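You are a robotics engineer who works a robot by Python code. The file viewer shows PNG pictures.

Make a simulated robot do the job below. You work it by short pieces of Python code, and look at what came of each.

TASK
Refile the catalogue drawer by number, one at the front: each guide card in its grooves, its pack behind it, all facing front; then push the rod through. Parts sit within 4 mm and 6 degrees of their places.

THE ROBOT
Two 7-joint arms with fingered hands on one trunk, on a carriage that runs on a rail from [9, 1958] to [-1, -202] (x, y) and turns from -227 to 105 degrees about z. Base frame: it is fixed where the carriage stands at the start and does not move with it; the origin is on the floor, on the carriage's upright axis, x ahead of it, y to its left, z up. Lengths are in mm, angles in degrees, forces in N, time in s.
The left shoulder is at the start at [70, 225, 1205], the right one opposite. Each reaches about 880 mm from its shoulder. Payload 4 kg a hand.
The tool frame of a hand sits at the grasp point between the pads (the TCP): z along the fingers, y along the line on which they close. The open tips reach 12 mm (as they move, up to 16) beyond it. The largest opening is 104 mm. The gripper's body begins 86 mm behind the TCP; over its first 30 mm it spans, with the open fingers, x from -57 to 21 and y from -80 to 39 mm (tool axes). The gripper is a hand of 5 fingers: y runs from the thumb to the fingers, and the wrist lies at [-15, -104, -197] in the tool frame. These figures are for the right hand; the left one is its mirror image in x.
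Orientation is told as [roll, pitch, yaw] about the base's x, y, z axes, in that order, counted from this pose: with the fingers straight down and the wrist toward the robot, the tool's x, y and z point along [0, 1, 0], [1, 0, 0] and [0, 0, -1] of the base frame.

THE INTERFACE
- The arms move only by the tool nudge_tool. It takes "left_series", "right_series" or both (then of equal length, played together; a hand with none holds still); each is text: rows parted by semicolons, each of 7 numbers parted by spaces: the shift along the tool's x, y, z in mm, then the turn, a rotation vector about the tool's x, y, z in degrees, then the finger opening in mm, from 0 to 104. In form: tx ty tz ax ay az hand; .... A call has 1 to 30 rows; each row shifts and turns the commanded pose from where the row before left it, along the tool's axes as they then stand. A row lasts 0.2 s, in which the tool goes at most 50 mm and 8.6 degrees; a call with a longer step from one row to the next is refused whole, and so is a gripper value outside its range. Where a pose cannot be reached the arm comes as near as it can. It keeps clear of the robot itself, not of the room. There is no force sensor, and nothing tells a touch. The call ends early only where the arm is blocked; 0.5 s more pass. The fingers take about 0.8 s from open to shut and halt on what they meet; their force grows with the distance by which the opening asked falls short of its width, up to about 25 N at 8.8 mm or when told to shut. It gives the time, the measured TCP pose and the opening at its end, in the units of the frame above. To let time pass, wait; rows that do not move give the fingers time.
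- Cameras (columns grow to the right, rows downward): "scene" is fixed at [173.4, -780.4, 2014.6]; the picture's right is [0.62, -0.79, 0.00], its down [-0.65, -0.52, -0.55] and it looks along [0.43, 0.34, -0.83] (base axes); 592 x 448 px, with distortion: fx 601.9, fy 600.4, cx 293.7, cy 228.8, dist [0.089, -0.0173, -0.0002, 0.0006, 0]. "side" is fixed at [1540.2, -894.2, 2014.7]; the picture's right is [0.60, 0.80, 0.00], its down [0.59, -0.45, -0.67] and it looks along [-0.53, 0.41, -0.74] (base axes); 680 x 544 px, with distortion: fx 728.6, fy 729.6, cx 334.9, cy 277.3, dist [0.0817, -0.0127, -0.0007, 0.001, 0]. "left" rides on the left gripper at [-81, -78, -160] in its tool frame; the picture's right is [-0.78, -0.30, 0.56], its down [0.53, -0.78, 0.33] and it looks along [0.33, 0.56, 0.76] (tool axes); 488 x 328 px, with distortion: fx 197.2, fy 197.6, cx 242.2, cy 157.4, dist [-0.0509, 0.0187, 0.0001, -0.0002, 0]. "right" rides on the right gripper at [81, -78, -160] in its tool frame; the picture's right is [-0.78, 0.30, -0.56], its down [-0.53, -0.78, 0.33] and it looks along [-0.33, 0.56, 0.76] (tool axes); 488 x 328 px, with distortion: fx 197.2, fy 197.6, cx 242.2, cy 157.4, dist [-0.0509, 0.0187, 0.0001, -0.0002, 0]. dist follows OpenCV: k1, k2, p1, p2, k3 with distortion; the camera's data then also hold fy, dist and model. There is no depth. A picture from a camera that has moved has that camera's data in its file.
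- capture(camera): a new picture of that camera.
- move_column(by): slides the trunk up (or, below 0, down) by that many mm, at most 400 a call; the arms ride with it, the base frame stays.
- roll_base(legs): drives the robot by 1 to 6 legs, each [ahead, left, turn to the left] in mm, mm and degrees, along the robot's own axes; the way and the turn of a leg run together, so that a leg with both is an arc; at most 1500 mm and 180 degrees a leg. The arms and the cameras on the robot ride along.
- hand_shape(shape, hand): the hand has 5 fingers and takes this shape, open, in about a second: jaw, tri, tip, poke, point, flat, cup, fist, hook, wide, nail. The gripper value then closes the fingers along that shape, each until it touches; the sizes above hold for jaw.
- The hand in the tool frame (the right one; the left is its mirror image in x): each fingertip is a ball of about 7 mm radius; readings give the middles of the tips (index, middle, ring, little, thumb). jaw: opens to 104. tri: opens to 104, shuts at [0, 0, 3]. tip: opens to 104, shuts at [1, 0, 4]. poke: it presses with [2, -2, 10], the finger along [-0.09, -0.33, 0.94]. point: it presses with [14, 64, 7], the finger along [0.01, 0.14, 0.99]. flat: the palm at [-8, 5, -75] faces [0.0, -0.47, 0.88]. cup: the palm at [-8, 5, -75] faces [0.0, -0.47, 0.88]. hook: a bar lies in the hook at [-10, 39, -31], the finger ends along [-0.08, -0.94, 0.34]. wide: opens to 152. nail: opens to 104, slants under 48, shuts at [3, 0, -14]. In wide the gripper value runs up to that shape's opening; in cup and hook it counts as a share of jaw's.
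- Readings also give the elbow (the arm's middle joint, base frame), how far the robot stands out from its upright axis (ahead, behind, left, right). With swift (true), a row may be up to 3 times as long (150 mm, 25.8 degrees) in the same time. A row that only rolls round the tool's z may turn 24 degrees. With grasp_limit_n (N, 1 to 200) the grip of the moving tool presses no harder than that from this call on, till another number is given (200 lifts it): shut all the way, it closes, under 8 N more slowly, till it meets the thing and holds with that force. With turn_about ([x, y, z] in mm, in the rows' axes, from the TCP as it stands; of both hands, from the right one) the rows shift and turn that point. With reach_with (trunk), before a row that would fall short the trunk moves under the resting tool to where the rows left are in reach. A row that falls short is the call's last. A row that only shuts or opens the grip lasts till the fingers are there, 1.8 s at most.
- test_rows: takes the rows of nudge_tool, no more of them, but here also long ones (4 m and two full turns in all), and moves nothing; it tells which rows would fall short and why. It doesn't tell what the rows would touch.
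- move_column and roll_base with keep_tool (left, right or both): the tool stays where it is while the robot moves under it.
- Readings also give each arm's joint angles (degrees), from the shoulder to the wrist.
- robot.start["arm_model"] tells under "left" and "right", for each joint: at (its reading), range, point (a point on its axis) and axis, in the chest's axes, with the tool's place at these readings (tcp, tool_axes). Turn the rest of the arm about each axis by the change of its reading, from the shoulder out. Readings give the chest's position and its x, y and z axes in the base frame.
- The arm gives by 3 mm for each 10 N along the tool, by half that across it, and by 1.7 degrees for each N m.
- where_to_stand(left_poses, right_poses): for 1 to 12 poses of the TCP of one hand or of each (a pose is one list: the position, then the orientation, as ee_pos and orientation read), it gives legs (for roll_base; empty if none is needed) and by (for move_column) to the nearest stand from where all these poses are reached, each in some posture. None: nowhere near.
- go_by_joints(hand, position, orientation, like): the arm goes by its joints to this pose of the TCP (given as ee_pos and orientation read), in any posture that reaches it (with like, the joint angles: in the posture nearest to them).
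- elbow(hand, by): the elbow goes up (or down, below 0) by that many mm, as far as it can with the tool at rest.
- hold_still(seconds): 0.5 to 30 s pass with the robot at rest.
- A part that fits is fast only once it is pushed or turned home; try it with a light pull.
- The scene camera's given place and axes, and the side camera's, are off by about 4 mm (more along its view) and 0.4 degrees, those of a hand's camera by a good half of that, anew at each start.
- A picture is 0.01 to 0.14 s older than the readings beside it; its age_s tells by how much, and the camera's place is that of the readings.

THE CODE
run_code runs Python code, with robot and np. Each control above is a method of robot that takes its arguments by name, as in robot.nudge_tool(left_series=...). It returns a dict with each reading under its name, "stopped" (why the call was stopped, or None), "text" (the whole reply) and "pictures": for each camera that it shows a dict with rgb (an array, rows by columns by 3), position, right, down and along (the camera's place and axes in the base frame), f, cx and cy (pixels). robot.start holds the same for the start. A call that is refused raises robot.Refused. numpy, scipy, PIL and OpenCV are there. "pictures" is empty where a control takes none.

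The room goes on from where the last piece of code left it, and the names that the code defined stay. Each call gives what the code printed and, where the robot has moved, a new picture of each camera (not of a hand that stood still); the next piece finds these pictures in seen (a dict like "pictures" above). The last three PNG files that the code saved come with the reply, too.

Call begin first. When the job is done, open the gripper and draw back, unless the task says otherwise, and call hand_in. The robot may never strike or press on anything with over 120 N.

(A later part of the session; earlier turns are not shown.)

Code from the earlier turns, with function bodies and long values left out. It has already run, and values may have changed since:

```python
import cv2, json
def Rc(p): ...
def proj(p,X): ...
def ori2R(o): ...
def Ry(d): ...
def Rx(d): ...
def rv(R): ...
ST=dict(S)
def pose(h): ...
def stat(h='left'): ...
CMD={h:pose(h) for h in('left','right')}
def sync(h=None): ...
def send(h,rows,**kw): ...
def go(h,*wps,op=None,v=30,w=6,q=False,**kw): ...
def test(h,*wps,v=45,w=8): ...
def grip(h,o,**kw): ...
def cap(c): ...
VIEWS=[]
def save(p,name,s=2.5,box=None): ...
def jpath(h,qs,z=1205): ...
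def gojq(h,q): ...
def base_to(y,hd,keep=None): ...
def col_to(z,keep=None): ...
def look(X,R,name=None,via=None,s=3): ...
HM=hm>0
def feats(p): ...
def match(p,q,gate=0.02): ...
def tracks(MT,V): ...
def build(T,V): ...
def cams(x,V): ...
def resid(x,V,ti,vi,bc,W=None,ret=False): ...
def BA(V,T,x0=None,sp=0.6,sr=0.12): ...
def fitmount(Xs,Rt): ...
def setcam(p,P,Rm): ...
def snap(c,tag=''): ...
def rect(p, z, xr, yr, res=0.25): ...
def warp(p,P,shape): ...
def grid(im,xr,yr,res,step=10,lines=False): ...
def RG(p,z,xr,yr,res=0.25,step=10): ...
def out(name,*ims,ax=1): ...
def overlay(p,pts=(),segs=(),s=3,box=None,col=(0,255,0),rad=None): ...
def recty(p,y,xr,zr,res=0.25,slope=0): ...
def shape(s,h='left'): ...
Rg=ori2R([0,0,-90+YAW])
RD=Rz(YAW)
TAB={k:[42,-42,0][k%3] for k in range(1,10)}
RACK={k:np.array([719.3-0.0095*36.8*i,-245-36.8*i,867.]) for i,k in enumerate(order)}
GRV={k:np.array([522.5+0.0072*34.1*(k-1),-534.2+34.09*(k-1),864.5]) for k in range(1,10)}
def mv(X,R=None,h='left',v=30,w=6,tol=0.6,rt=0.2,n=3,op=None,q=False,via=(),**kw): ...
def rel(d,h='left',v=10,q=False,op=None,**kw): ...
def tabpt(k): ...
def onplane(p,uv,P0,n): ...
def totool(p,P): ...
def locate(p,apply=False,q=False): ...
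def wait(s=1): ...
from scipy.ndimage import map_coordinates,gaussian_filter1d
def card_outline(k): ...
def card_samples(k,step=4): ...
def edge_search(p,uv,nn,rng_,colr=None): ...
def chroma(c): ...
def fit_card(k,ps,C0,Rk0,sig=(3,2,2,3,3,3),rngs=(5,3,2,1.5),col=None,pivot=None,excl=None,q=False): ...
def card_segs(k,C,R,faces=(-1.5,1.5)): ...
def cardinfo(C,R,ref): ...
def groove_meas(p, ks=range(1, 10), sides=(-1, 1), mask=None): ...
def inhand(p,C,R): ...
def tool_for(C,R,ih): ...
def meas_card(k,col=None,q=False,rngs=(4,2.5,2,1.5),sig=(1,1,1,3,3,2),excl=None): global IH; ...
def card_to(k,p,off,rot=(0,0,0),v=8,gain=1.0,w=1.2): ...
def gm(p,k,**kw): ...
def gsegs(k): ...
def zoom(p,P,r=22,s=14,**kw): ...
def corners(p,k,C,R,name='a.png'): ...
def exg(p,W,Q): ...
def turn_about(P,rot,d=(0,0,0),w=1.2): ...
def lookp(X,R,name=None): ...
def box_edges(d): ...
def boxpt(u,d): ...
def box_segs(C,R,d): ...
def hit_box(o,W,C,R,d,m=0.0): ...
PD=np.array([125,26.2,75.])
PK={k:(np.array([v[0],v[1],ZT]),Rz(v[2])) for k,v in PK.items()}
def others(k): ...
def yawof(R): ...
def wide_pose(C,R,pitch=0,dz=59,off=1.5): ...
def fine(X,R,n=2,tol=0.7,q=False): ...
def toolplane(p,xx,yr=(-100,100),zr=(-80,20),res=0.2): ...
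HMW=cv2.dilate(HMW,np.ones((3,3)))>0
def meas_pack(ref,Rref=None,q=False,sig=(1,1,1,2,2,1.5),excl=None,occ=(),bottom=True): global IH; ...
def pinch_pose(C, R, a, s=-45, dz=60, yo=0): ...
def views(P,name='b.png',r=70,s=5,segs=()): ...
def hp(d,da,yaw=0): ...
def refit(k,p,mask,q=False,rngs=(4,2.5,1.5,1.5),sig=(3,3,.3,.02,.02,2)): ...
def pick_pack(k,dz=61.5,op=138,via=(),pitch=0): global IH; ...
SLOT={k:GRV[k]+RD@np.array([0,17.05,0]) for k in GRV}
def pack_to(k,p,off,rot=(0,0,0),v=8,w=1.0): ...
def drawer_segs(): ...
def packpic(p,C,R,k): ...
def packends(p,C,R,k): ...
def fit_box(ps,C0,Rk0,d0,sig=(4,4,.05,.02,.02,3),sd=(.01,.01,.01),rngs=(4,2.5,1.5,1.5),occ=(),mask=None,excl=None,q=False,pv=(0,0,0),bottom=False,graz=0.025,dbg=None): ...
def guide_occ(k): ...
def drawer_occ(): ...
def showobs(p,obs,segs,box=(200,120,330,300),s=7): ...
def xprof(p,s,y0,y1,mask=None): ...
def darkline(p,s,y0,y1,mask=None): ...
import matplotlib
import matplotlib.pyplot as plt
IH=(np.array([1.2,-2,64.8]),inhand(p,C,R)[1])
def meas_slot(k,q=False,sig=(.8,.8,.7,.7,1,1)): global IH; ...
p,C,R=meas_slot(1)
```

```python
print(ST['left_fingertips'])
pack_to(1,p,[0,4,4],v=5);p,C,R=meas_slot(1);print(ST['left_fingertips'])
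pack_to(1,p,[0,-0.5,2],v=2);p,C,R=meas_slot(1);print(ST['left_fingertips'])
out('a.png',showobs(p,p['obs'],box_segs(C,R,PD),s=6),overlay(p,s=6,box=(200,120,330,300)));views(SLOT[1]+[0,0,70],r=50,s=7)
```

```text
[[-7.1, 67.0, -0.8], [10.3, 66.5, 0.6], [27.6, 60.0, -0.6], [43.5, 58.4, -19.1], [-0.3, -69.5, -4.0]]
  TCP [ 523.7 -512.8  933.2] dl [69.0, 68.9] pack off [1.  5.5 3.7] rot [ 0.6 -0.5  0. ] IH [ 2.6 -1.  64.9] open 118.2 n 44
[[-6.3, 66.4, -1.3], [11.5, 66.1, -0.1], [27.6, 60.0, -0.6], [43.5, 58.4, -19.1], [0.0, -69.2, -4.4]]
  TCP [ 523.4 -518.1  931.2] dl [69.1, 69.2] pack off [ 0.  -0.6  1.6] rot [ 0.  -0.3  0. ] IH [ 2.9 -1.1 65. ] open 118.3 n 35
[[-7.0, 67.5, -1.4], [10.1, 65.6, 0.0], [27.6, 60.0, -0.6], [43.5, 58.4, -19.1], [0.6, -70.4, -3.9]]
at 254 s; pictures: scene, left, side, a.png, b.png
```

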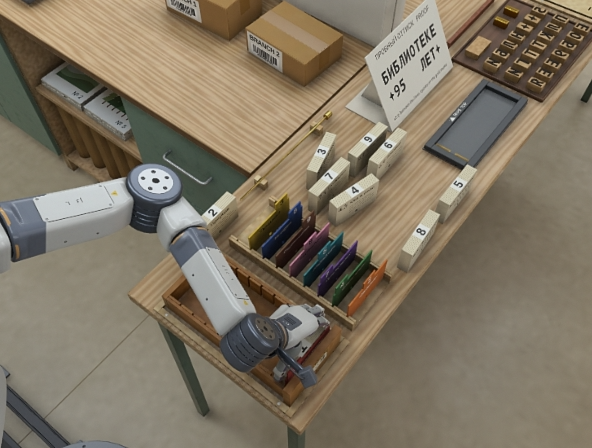

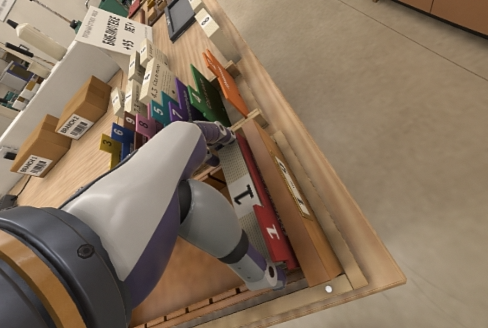

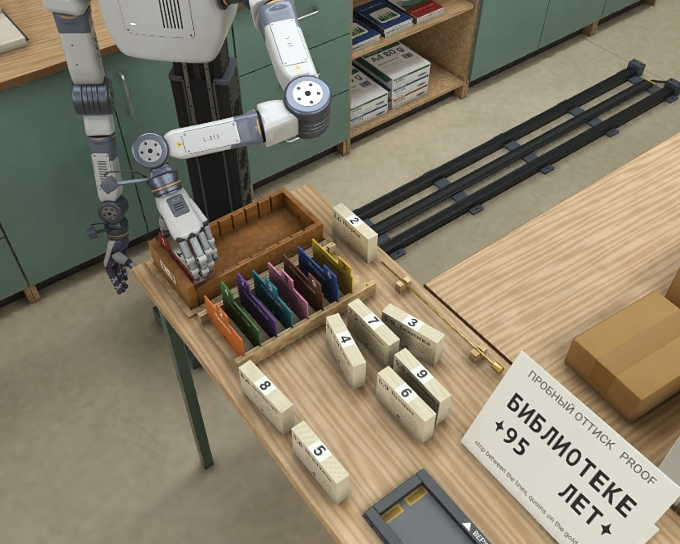

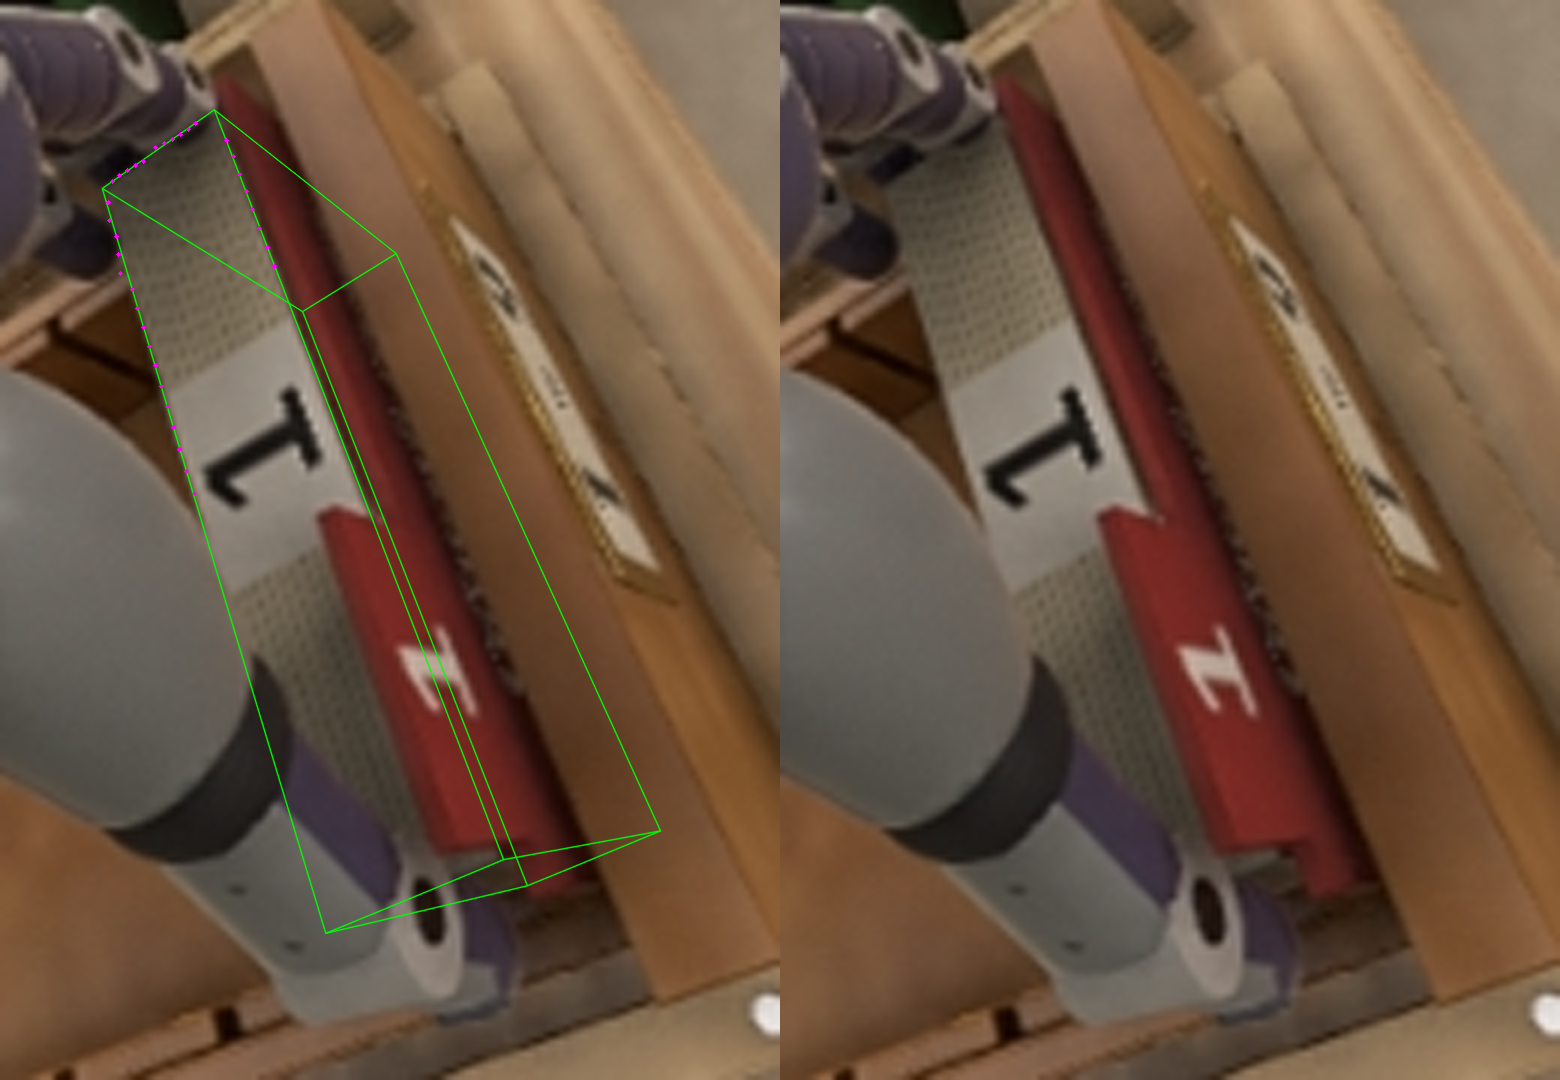

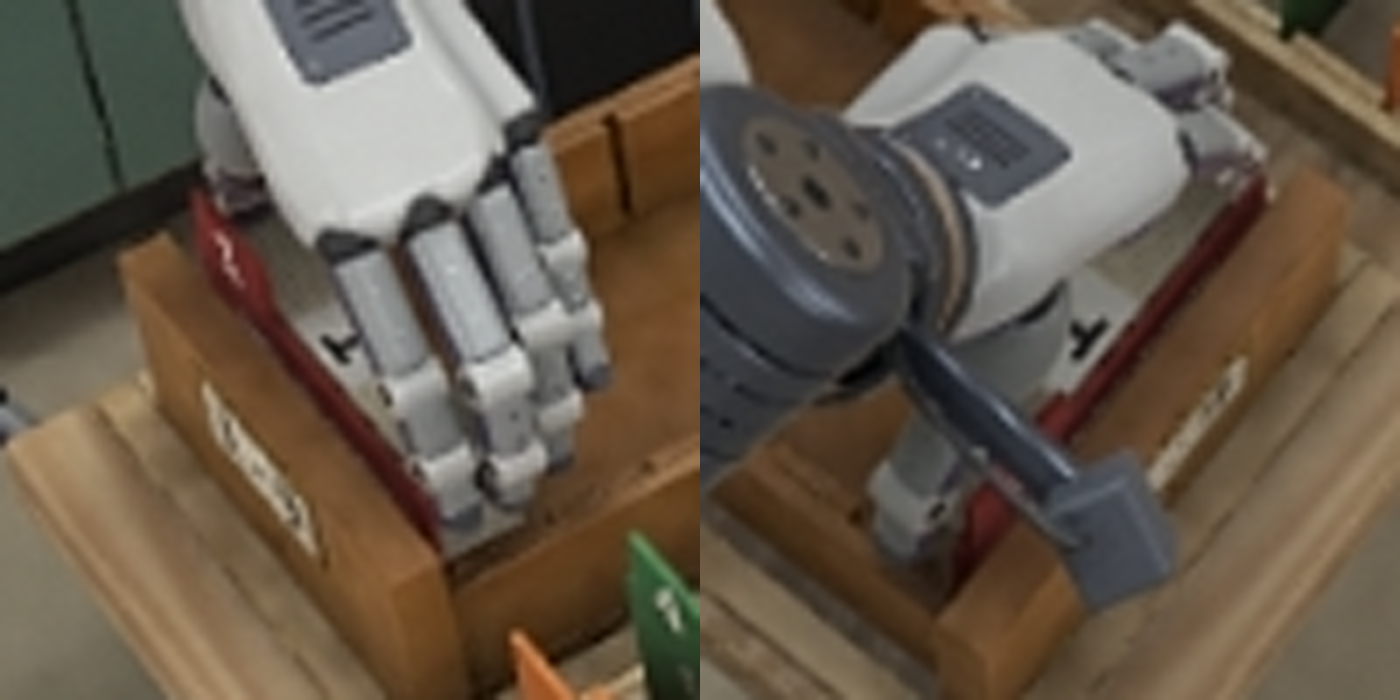

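```python
rel([0,0,-3],v=1.5,q=True);wait(0.7);p,C,R=meas_slot(1)
grip('left',126);grip('left',141);wait(0.5)
rel([0,1.5,8],v=4,q=True);rel([0,0,50],v=10,q=True)
def inspect_slot(k,first=()):
    sync('left');X,R=pose('left')
    go('left',*first,([590,SLOT[k][1]-10,1030],Rg),v=30,w=8,q=True)
    if ST['left_shape']!='tri': shape('tri')
    grip('left',20);go('left',([595,SLOT[k][1]-10,1005],Rg),q=True);wait(1)
    p=snap('left');locate(p,True);p['mask']=HM
    C,R,d=fit_box([p],SLOT[k],RD,PD,sig=(2,3,.5,.3,.3,1.5),rngs=(3,2,1.5,1.2),occ=drawer_occ(),bottom=True,excl=lambda p,W,U:(U[:,1]<0))
    print('pack',k,'off',(RD.T@(C-SLOT[k])).round(2).tolist(),'rot',np.degrees(rv(RD.T@R)).round(2).tolist());gm(p,k+1,mask=HM) if k<9 else None
    y=SLOT[k][1]
    out('a.png',RG(p,939.5,(440,610),(y-60,y+40),0.2),recty(p,C[1]+13.1,(440,610),(850,970),0.2,-0.0065),ax=0)
    return p,C,R
p,C,R=inspect_slot(1,first=[([540,-490,1030],ori2R([0,0,-20]))]);PK[1]=(C,R)
```

```text
TCP [ 523.5 -518.5  930.9] dl [68.6, 69.0] pack off [ 0.5 -0.7  1.4] rot [ 0.1 -0.5 -0.1] IH [ 3.2 -0.8 64.8] open 119.6 n 30
opening 127.4
opening 141.5
tri 99.2 [[-8.7, 60.3, 3.6], [8.8, 60.0, 4.0], [24.9, -6.1, -48.8], [36.5, -8.3, -54.7], [0.2, -59.4, 2.1]]
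opening 20.0
  loc n=191 near=28 TCP [594.08, -528.07, 1005.96] reading [594.3, -529.1, 1006.2] drot [0.06, -0.07, 0.02] sig [0.15, 0.14, 0.29, 0.02, 0.01, 0.01]
  box [ 523.  -518.6  865.8] rot [-0.01, 0.04, -0.24] sd [0.14, 0.07, 0.23, 0.06, 0.15, 0.06] n [112] med [0.08]
pack 1 off [0.42, -1.17, 1.33] rot [-0.01, 0.04, 0.14]
  grooves {(-1, 2): -0.15, (-1, 3): -0.1, (-1, 4): 0.15, (1, 2): 0.1, (1, 3): 0.05, (1, 4): 0.4}
at 267 s; pictures: scene, left, side, a.png
```

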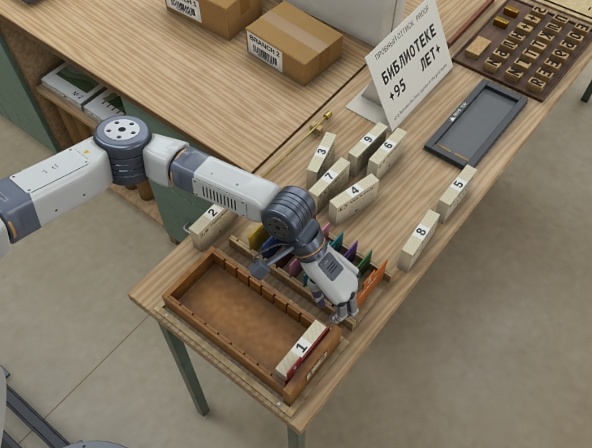

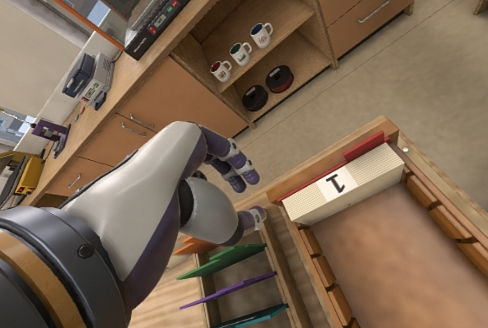

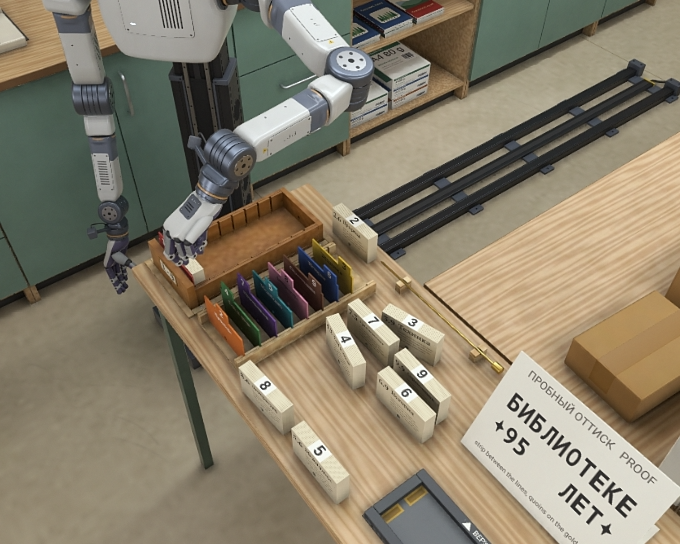

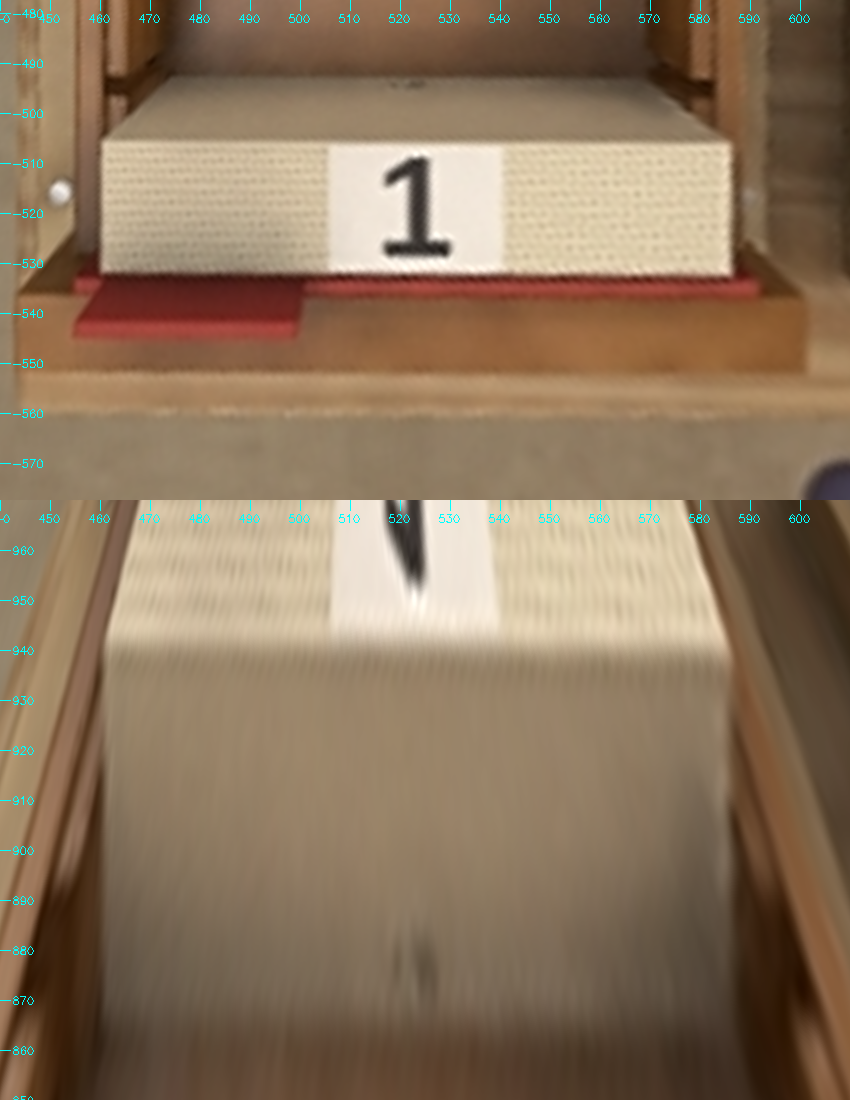

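```python
def pick_card(k,op=20,force=18,dz=0,dy=-0.3):
    global IH
    if ST['left_shape']!='tri': shape('tri')
    grip('left',op);X=tabpt(k)+[0,dy,dz];sync('left');Xc,Rc_=pose('left')
    r=go('left',(np.r_[Xc[:2],max(Xc[2],1010)],Rc_),(np.r_[X[:2],1010],Rg),(X+[0,0,24],Rg,10),v=25,w=8,q=True)
    if r.get('stopped') or np.linalg.norm(pose('left')[0]-X-[0,0,24])>6: stat();raise RuntimeError('approach')
    p=fine(X+[0,0,24],Rg,n=1,tol=1.2,q=True)
    CMD['left']=(p['X'],p['R']);go('left',(X,Rg),v=6,q=True);p=fine(X,Rg,n=2,tol=0.9)
    grip('left',0,grasp_limit_n=force);wait(0.5)
    rel([0,0,12],v=4,q=True);rel([0,0,28],v=8,q=True);wait(0.8);print(ST['left_opening'],ST['left_fingertips'])
    Rk=RD@Rx(2.5)@Ry(-TAB[k]/42*2);IH=(p['R'].T@(RACK[k]+RD@[TAB[k],0,86]-Rk@[TAB[k],0,86]-p['X']),p['R'].T@Rk)
    p,C,R=meas_card(k,rngs=(5,3,2,1.5),sig=(1.5,1,1,3,3,2))
    out('a.png',overlay(p,segs=card_segs(k,C,R),s=5,box=(150,100,400,300)));return p,C,R
p,C,R=pick_card(2)
```

```text
opening 19.3
left t=275 [ 716.7 -538.8  957. ] [  0.2  -0.2 -90.4] open 19.3 q [ 73.  30. -69.  40.  97. -58. -46.] elb [ 523. -189. 1180.] base [2.9, -198.1, -45.5] chest z 1260.5
   vis err [0.5 0.7 0.9] [-0.2, -0.18, 0.1]
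opening 0.0
0.0 [[-7.9, 6.3, 3.6], [8.2, 6.1, 4.0], [26.2, -4.8, -66.0], [37.3, -5.5, -70.1], [-0.2, -6.6, 1.9]]
  loc n=186 near=10 TCP [716.5, -539.42, 997.42] reading [717.0, -540.0, 997.4] drot [-0.02, 0.03, 0.13] sig [0.21, 0.2, 0.51, 0.02, 0.01, 0.01]
  card 2 x [0.98, 0.92, 0.92, -1.07, -1.0, 1.25] sd [0.15, 0.24, 0.56, 0.11, 0.15, 0.1] n [68] med [0.06]
  near corner [128.43, -36.56, 42.35] far corner [263.38, -33.56, 44.66] rot [1.41, -0.96, 1.29]
at 280 s; pictures: scene, left, side, a.png
```

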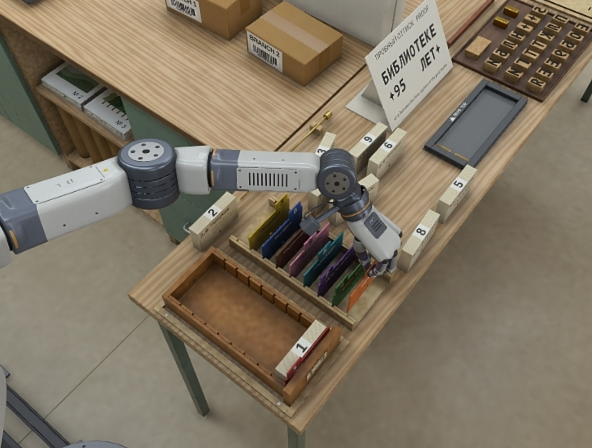

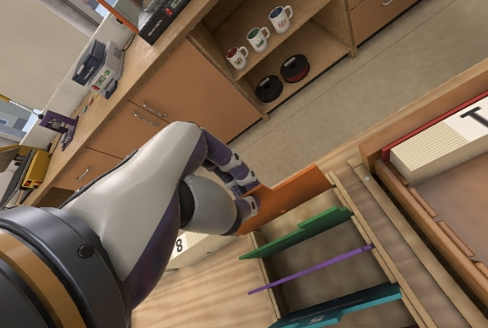

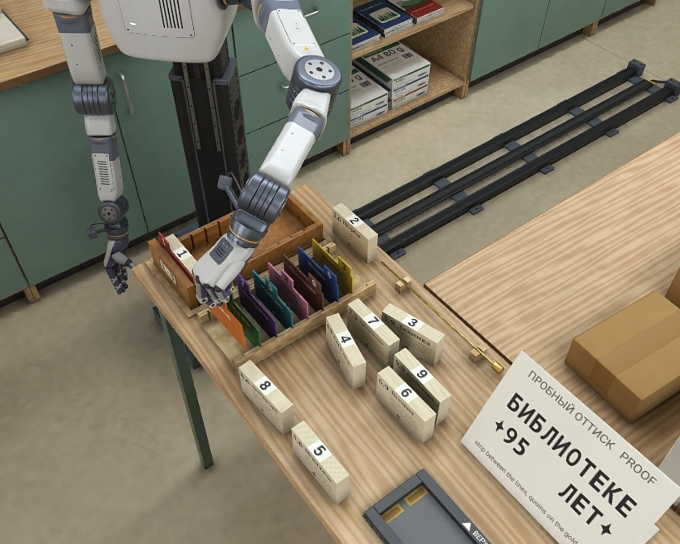

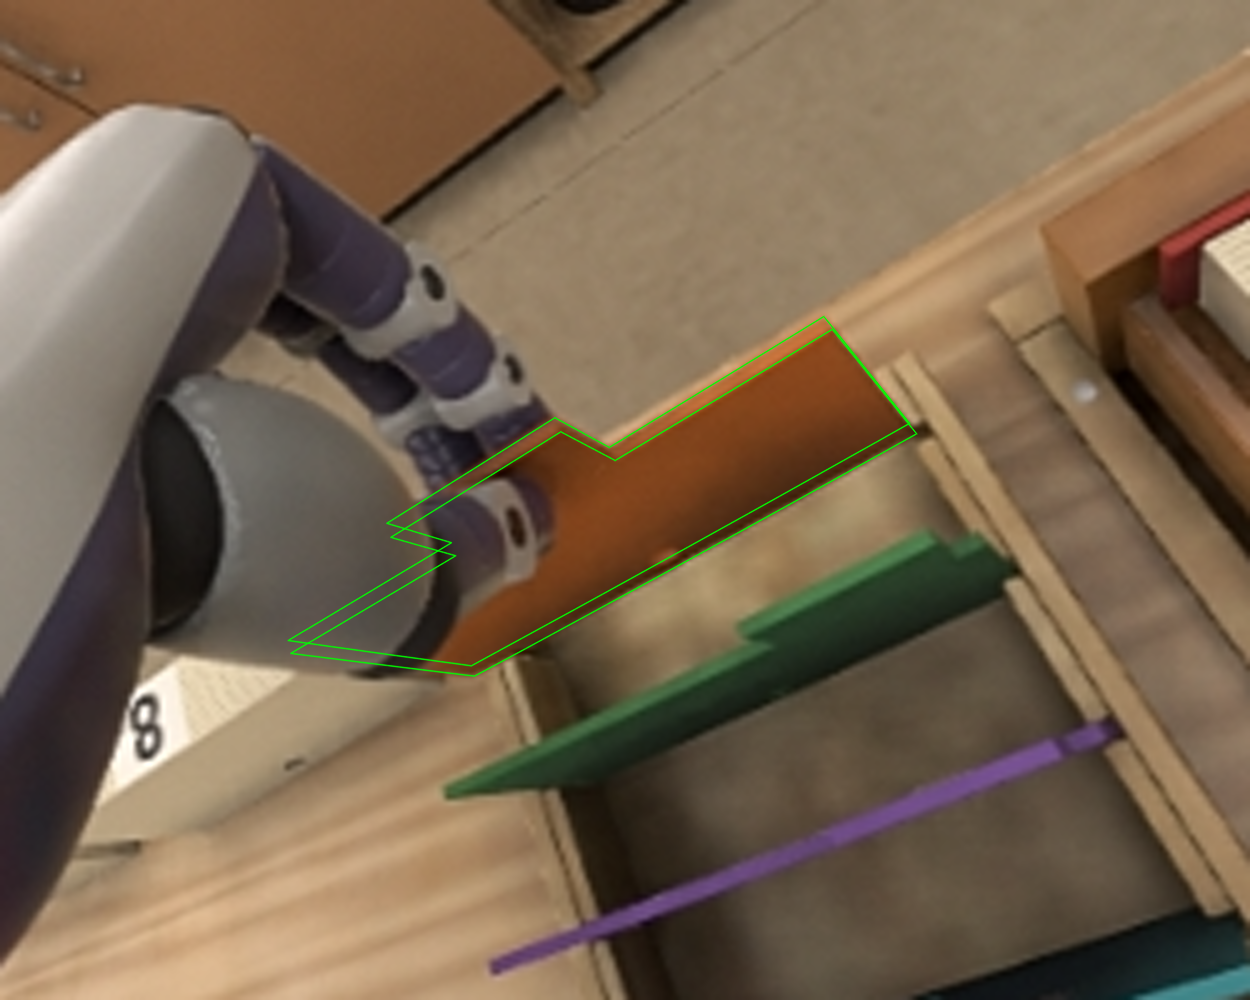

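```python
def card_over(k):
    Xt,Rt=tool_for(GRV[k]+[0,9,53],RD,IH);sync('left');X,R_=pose('left')
    r=go('left',(np.r_[X[:2],1068],R_,15),(np.r_[Xt[:2],1068],Rt),(Xt,Rt,12),v=22,q=True)
    if r.get('stopped') or np.linalg.norm(pose('left')[0]-Xt)>6: stat();raise RuntimeError('carry')
    wait(1);p,C,R=meas_card(k,q=True);return p,C,R
def corner_off(k,C,R): return np.array([RD.T@(C+R@np.array([s*67.5,0,0])-GRV[k]) for s in(-1,1)])
def card_align(k,p,C,R,yn=0.15,yf=0.6,z=46.5,n=5,tol=0.4,ry=0):
    for i in range(n):
        card_to(k,p,[0,(yn+yf)/2,z],rot=(0,ry,np.degrees((yf-yn)/135)),v=3,gain=1 if i<2 else 0.75)
        p,C,R=meas_card(k,q=True,rngs=(2.5,2,1.5,1.2));e=corner_off(k,C,R)
        if abs(e[0,1]-yn)<tol and abs(e[1,1]-yf)<tol and abs(e[:,0].mean())<0.9: break
    gm(p,k);return p,C,R
p,C,R=card_over(2);p,C,R=card_align(2,p,C,R);corners(p,2,C,R);out('b.png',overlay(p,segs=card_segs(2,C,R),s=5,box=(150,100,400,300)))
```

```text
near corner [-70.92, 12.71, 55.28] far corner [64.05, 11.65, 52.45] rot [0.42, 1.2, -0.45]
  near corner [-65.73, 0.43, 45.3] far corner [69.25, 0.67, 47.58] rot [0.37, -0.97, 0.11]
  near corner [-68.43, -0.25, 46.81] far corner [66.57, -0.02, 45.63] rot [0.1, 0.5, 0.09]
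  near corner [-67.86, -1.07, 48.02] far corner [67.13, 0.36, 47.47] rot [-0.36, 0.23, 0.61]
  near corner [-66.76, -0.36, 45.87] far corner [68.24, 0.08, 47.15] rot [0.03, -0.55, 0.19]
  near corner [-68.3, 9.59, 46.73] far corner [66.37, 0.81, 43.37] rot [3.21, 1.32, -3.77]
  grooves {(-1, 3): -0.3, (-1, 4): -0.2, (-1, 5): 0.05, (1, 3): -0.0, (1, 4): 0.2}
at 295 s; pictures: scene, left, side, a.png, b.png
```

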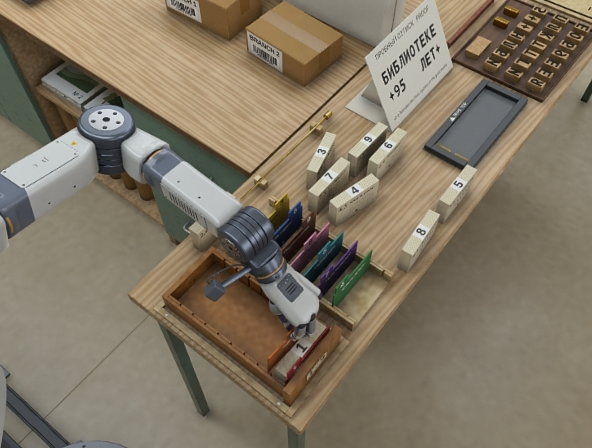

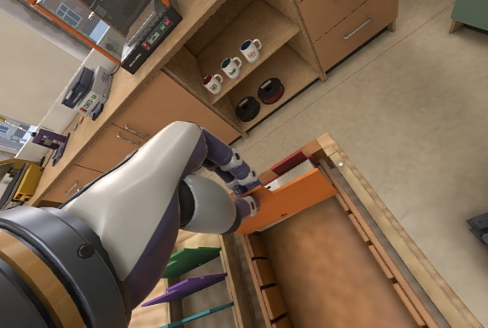

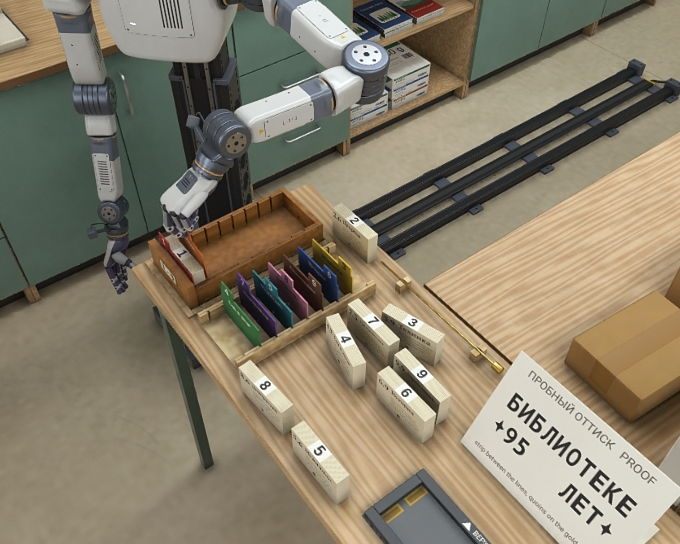

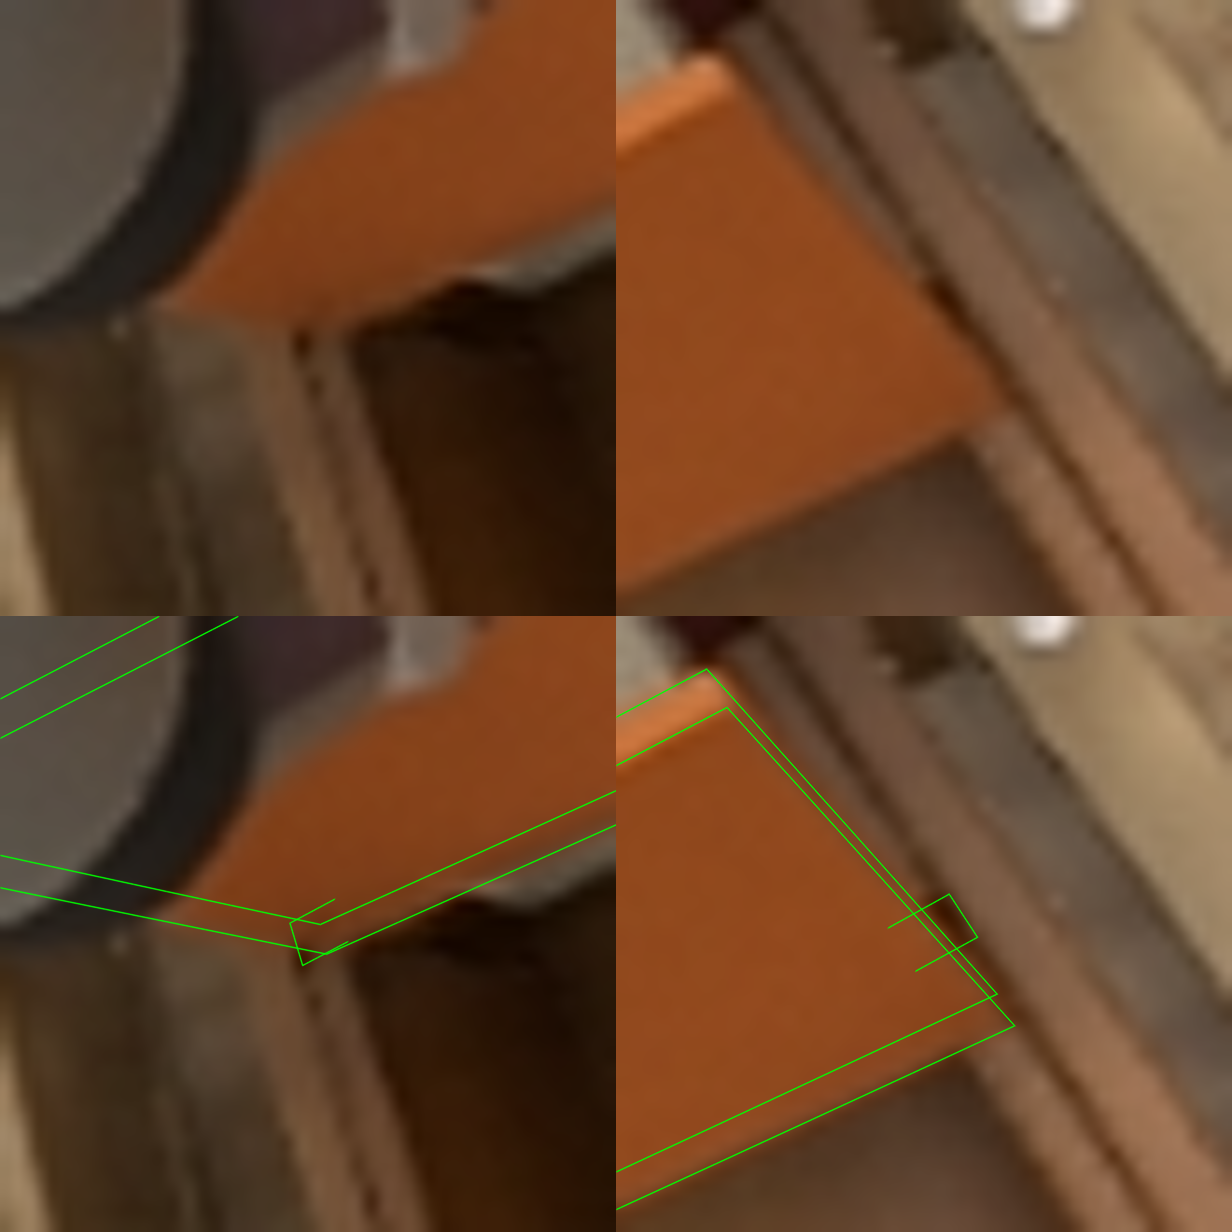

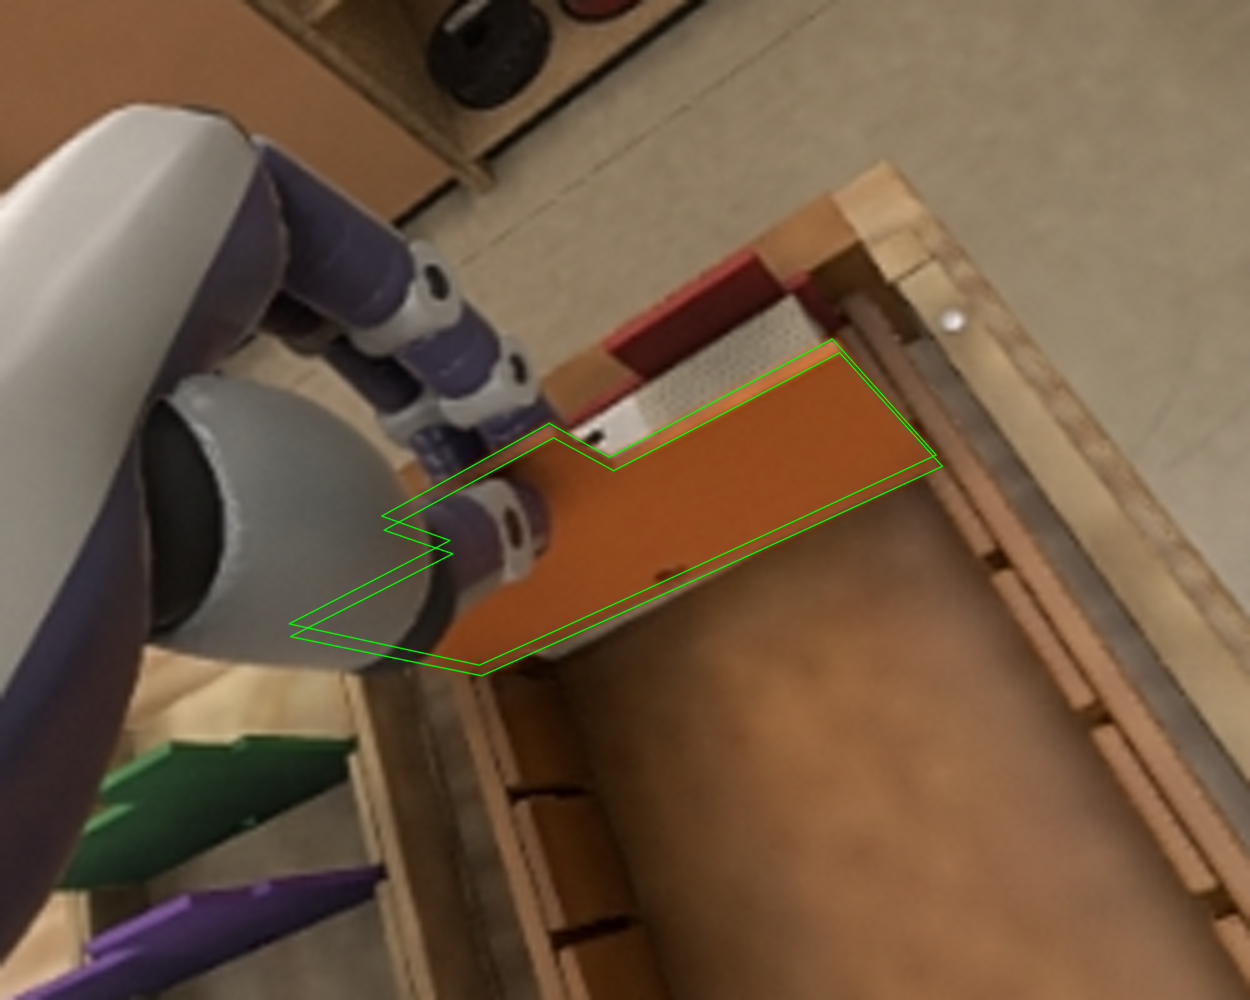

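```python
def ihs(): return (IH[0].round(1),np.degrees(rv(Rg@IH[1])).round(1))
rel([0,3,7],v=3,q=True);wait(1);p,C,R=meas_card(2,q=True,rngs=(5,3,2,1.5));print(ihs(),ST['left_fingertips'])
for i in range(5):
    rel([0,0,(-1)**i*1.0],v=3,q=True);wait(1);p,C,R=meas_card(2,q=True,rngs=(5,3,2,1.5));print(ihs(),ST['left_fingertips'][:2],ST['left_fingertips'][4])
print('no limit');grip('left',0,grasp_limit_n=200)
for i in range(7):
    rel([0,0,(-1)**(i+1)*1.0],v=3,q=True);wait(1);p,C,R=meas_card(2,q=True,rngs=(5,3,2,1.5));print(ihs(),ST['left_fingertips'][:2],ST['left_fingertips'][4])
out('b.png',overlay(p,segs=card_segs(2,C,R),s=5,box=(150,100,400,300)))
```

```text
near corner [-70.71, 10.08, 54.64] far corner [64.18, 10.12, 49.28] rot [4.15, 2.27, -0.07]
(array([ -1.7, -10. ,  88.7]), array([6.1, 1.8, 0.3])) [[-8.4, 5.6, 3.7], [7.9, 5.3, 3.2], [24.5, -3.9, -64.9], [37.3, -5.5, -70.1], [-0.4, -6.1, 2.1]]
  near corner [-70.45, 9.6, 55.31] far corner [64.49, 8.93, 51.46] rot [3.53, 1.62, -0.33]
(array([-1.5, -9.4, 88.1]), array([5.5, 1.1, 0. ])) [[-10.1, 5.7, 3.5], [7.9, 5.3, 3.2]] [0.3, -7.4, 3.2]
  near corner [-70.35, 9.75, 54.65] far corner [64.61, 9.24, 51.17] rot [3.29, 1.47, -0.26]
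(array([-1.4, -9.3, 87.5]), array([5.2, 0.9, 0.1])) [[-10.1, 5.7, 3.5], [7.9, 5.3, 3.2]] [0.3, -7.4, 3.2]
  near corner [-69.52, 9.23, 56.58] far corner [65.44, 11.89, 55.18] rot [4.17, 0.63, 1.11]
(array([ -0.6, -10.4,  85.8]), array([6.1, 0.1, 1.5])) [[-9.8, 6.1, 4.3], [8.0, 5.9, 3.9]] [-0.9, -7.1, 3.0]
  near corner [-66.75, 2.78, 51.29] far corner [67.8, 13.51, 53.6] rot [2.64, -0.88, 4.58]
(array([ 2. , -8.3, 87.9]), array([ 4.6, -1.5,  4.9])) [[-9.0, 6.7, 4.2], [8.0, 5.9, 3.9]] [-0.9, -7.1, 3.0]
  near corner [-67.98, 3.03, 53.94] far corner [66.61, 13.55, 54.34] rot [2.37, -0.08, 4.48]
(array([ 0.7, -8.4, 87.2]), array([ 4.3, -0.7,  4.8])) [[-9.0, 6.7, 4.2], [8.0, 5.9, 3.9]] [-0.9, -7.1, 3.0]
no limit
opening 0.0
  near corner [-72.13, -1.86, 53.63] far corner [60.0, 25.77, 51.41] rot [6.43, 1.61, 11.74]
(array([ -4.5, -11.7,  87.4]), array([ 8.3,  0.9, 12.1])) [[-3.4, 7.8, 4.2], [7.8, 2.8, 2.6]] [-3.4, -6.2, 3.0]
  near corner [-75.84, -0.14, 56.13] far corner [58.25, 13.95, 49.44] rot [2.04, 2.95, 5.94]
(array([-7.2, -7. , 88.9]), array([3.9, 2.3, 6.3])) [[-10.3, 6.0, 4.3], [7.9, 4.0, 4.4]] [-3.6, -7.2, 2.4]
  near corner [-74.77, 1.39, 54.54] far corner [59.64, 12.59, 48.59] rot [1.93, 2.61, 4.72]
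(array([-6.2, -7. , 89.2]), array([3.8, 2. , 5.1])) [[-10.3, 6.0, 4.3], [7.9, 4.0, 4.4]] [-2.2, -6.4, 3.0]
  near corner [-73.79, 3.38, 54.79] far corner [60.78, 12.33, 48.88] rot [2.16, 2.58, 3.76]
(array([-5.8, -7.2, 89.6]), array([4.1, 2. , 4.1])) [[-9.9, 5.0, 3.6], [7.9, 4.0, 4.4]] [-2.2, -6.4, 3.0]
  near corner [-70.53, 8.58, 53.36] far corner [64.46, 7.79, 51.96] rot [1.8, 0.59, -0.34]
(array([-4.4, -6.5, 88.7]), array([ 3.6,  0.6, -0.3])) [[-4.2, -5.1, -0.3], [6.9, 4.9, 4.7]] [17.2, 4.8, -4.1]
  near corner [-71.11, 8.98, 55.86] far corner [63.86, 7.59, 52.91] rot [1.67, 1.24, -0.61]
(array([-4.1, -6.4, 87.6]), array([ 3.5,  1.2, -0.5])) [[-4.3, -5.9, -0.2], [6.9, 4.9, 4.7]] [17.2, 4.8, -4.1]
  near corner [-71.29, 8.93, 55.19] far corner [63.69, 7.81, 53.61] rot [1.75, 0.66, -0.49]
(array([-3.8, -6.7, 87.1]), array([ 3.6,  0.6, -0.4])) [[-4.3, -5.9, -0.2], [6.9, 4.9, 4.7]] [17.2, 4.8, -4.1]
at 316 s; pictures: scene, left, side, b.png
```

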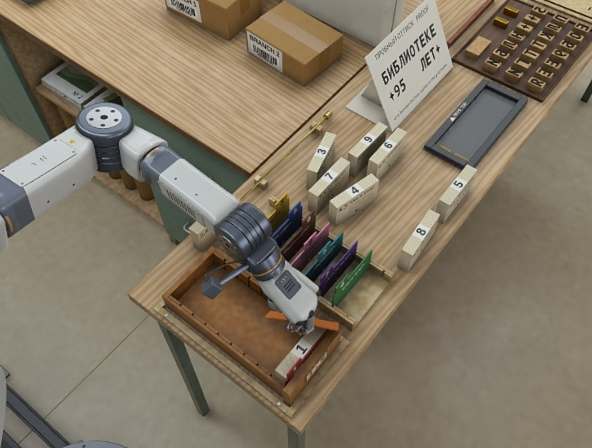

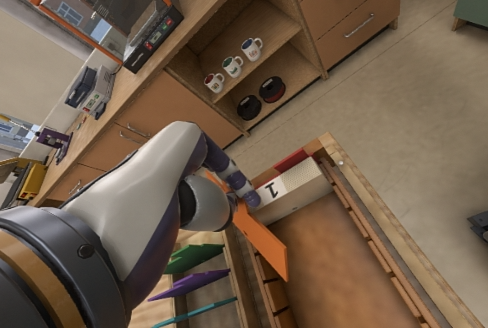

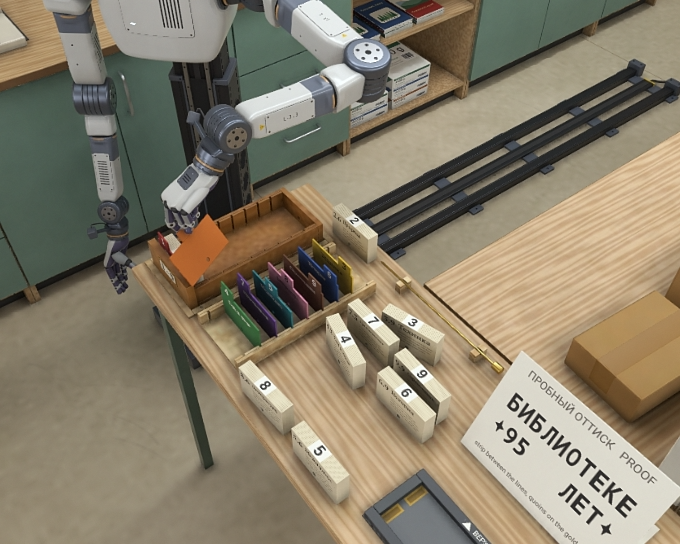

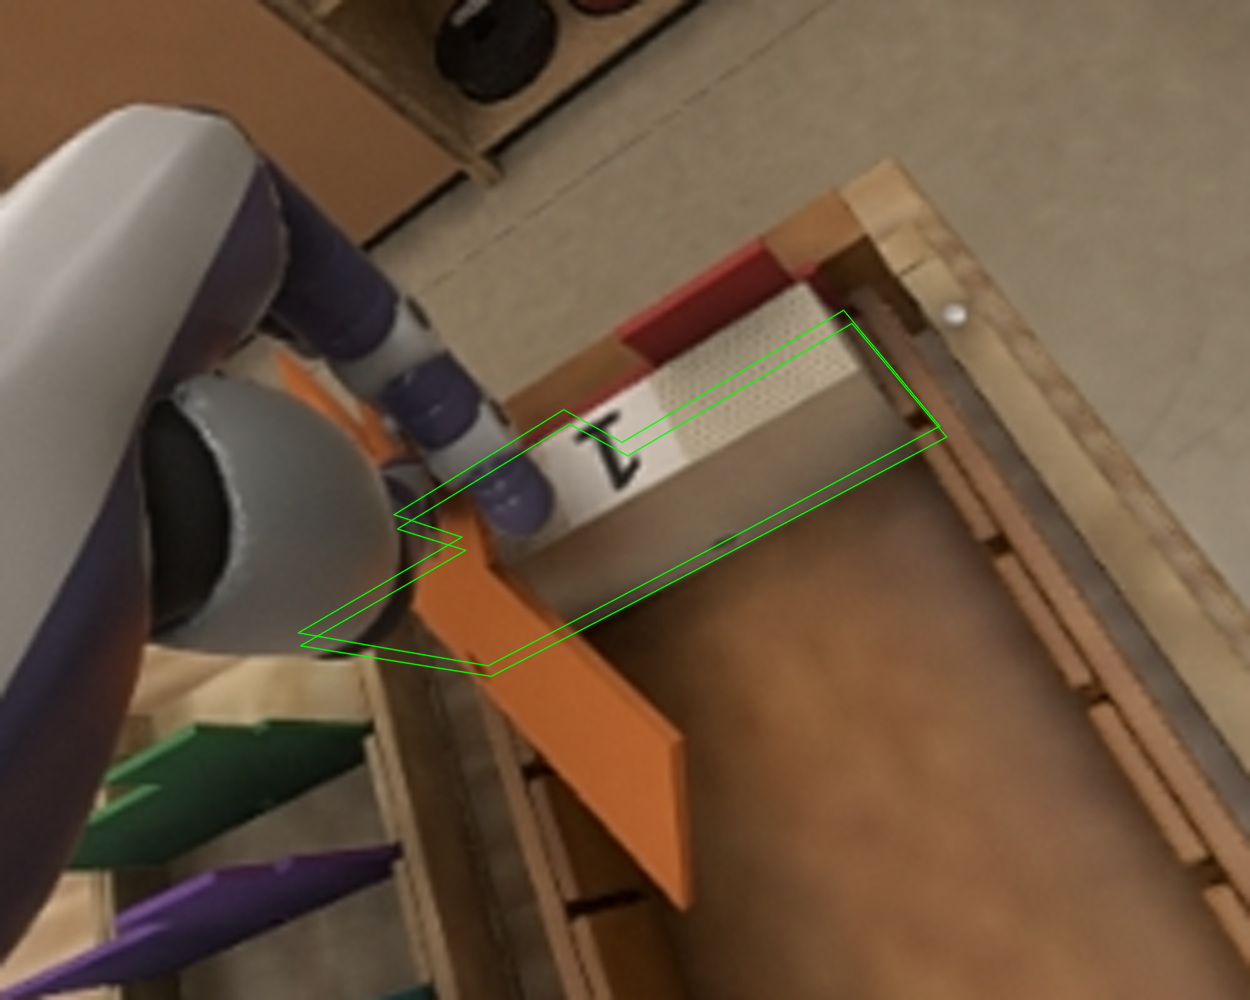

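```python
p=snap('left');locate(p,True);ps=snap('side');pc=snap('scene');print(ST['left_fingertips'])
out('a.png',overlay(ps,s=10,box=(140,190,260,310)),overlay(pc,s=10,box=(245,270,365,390)))
save(p,'b.png',7,(170,140,330,300))
```

```text
loc n=193 near=23 TCP [522.95, -495.93, 1006.47] reading [522.8, -496.3, 1006.7] drot [0.08, 0.06, 0.07] sig [0.16, 0.16, 0.3, 0.02, 0.01, 0.01]
[[-4.3, -5.9, -0.2], [6.9, 4.9, 4.7], [24.5, -3.9, -64.9], [37.3, -5.5, -70.1], [17.2, 4.8, -4.1]]
at 316 s; pictures: b.png
```

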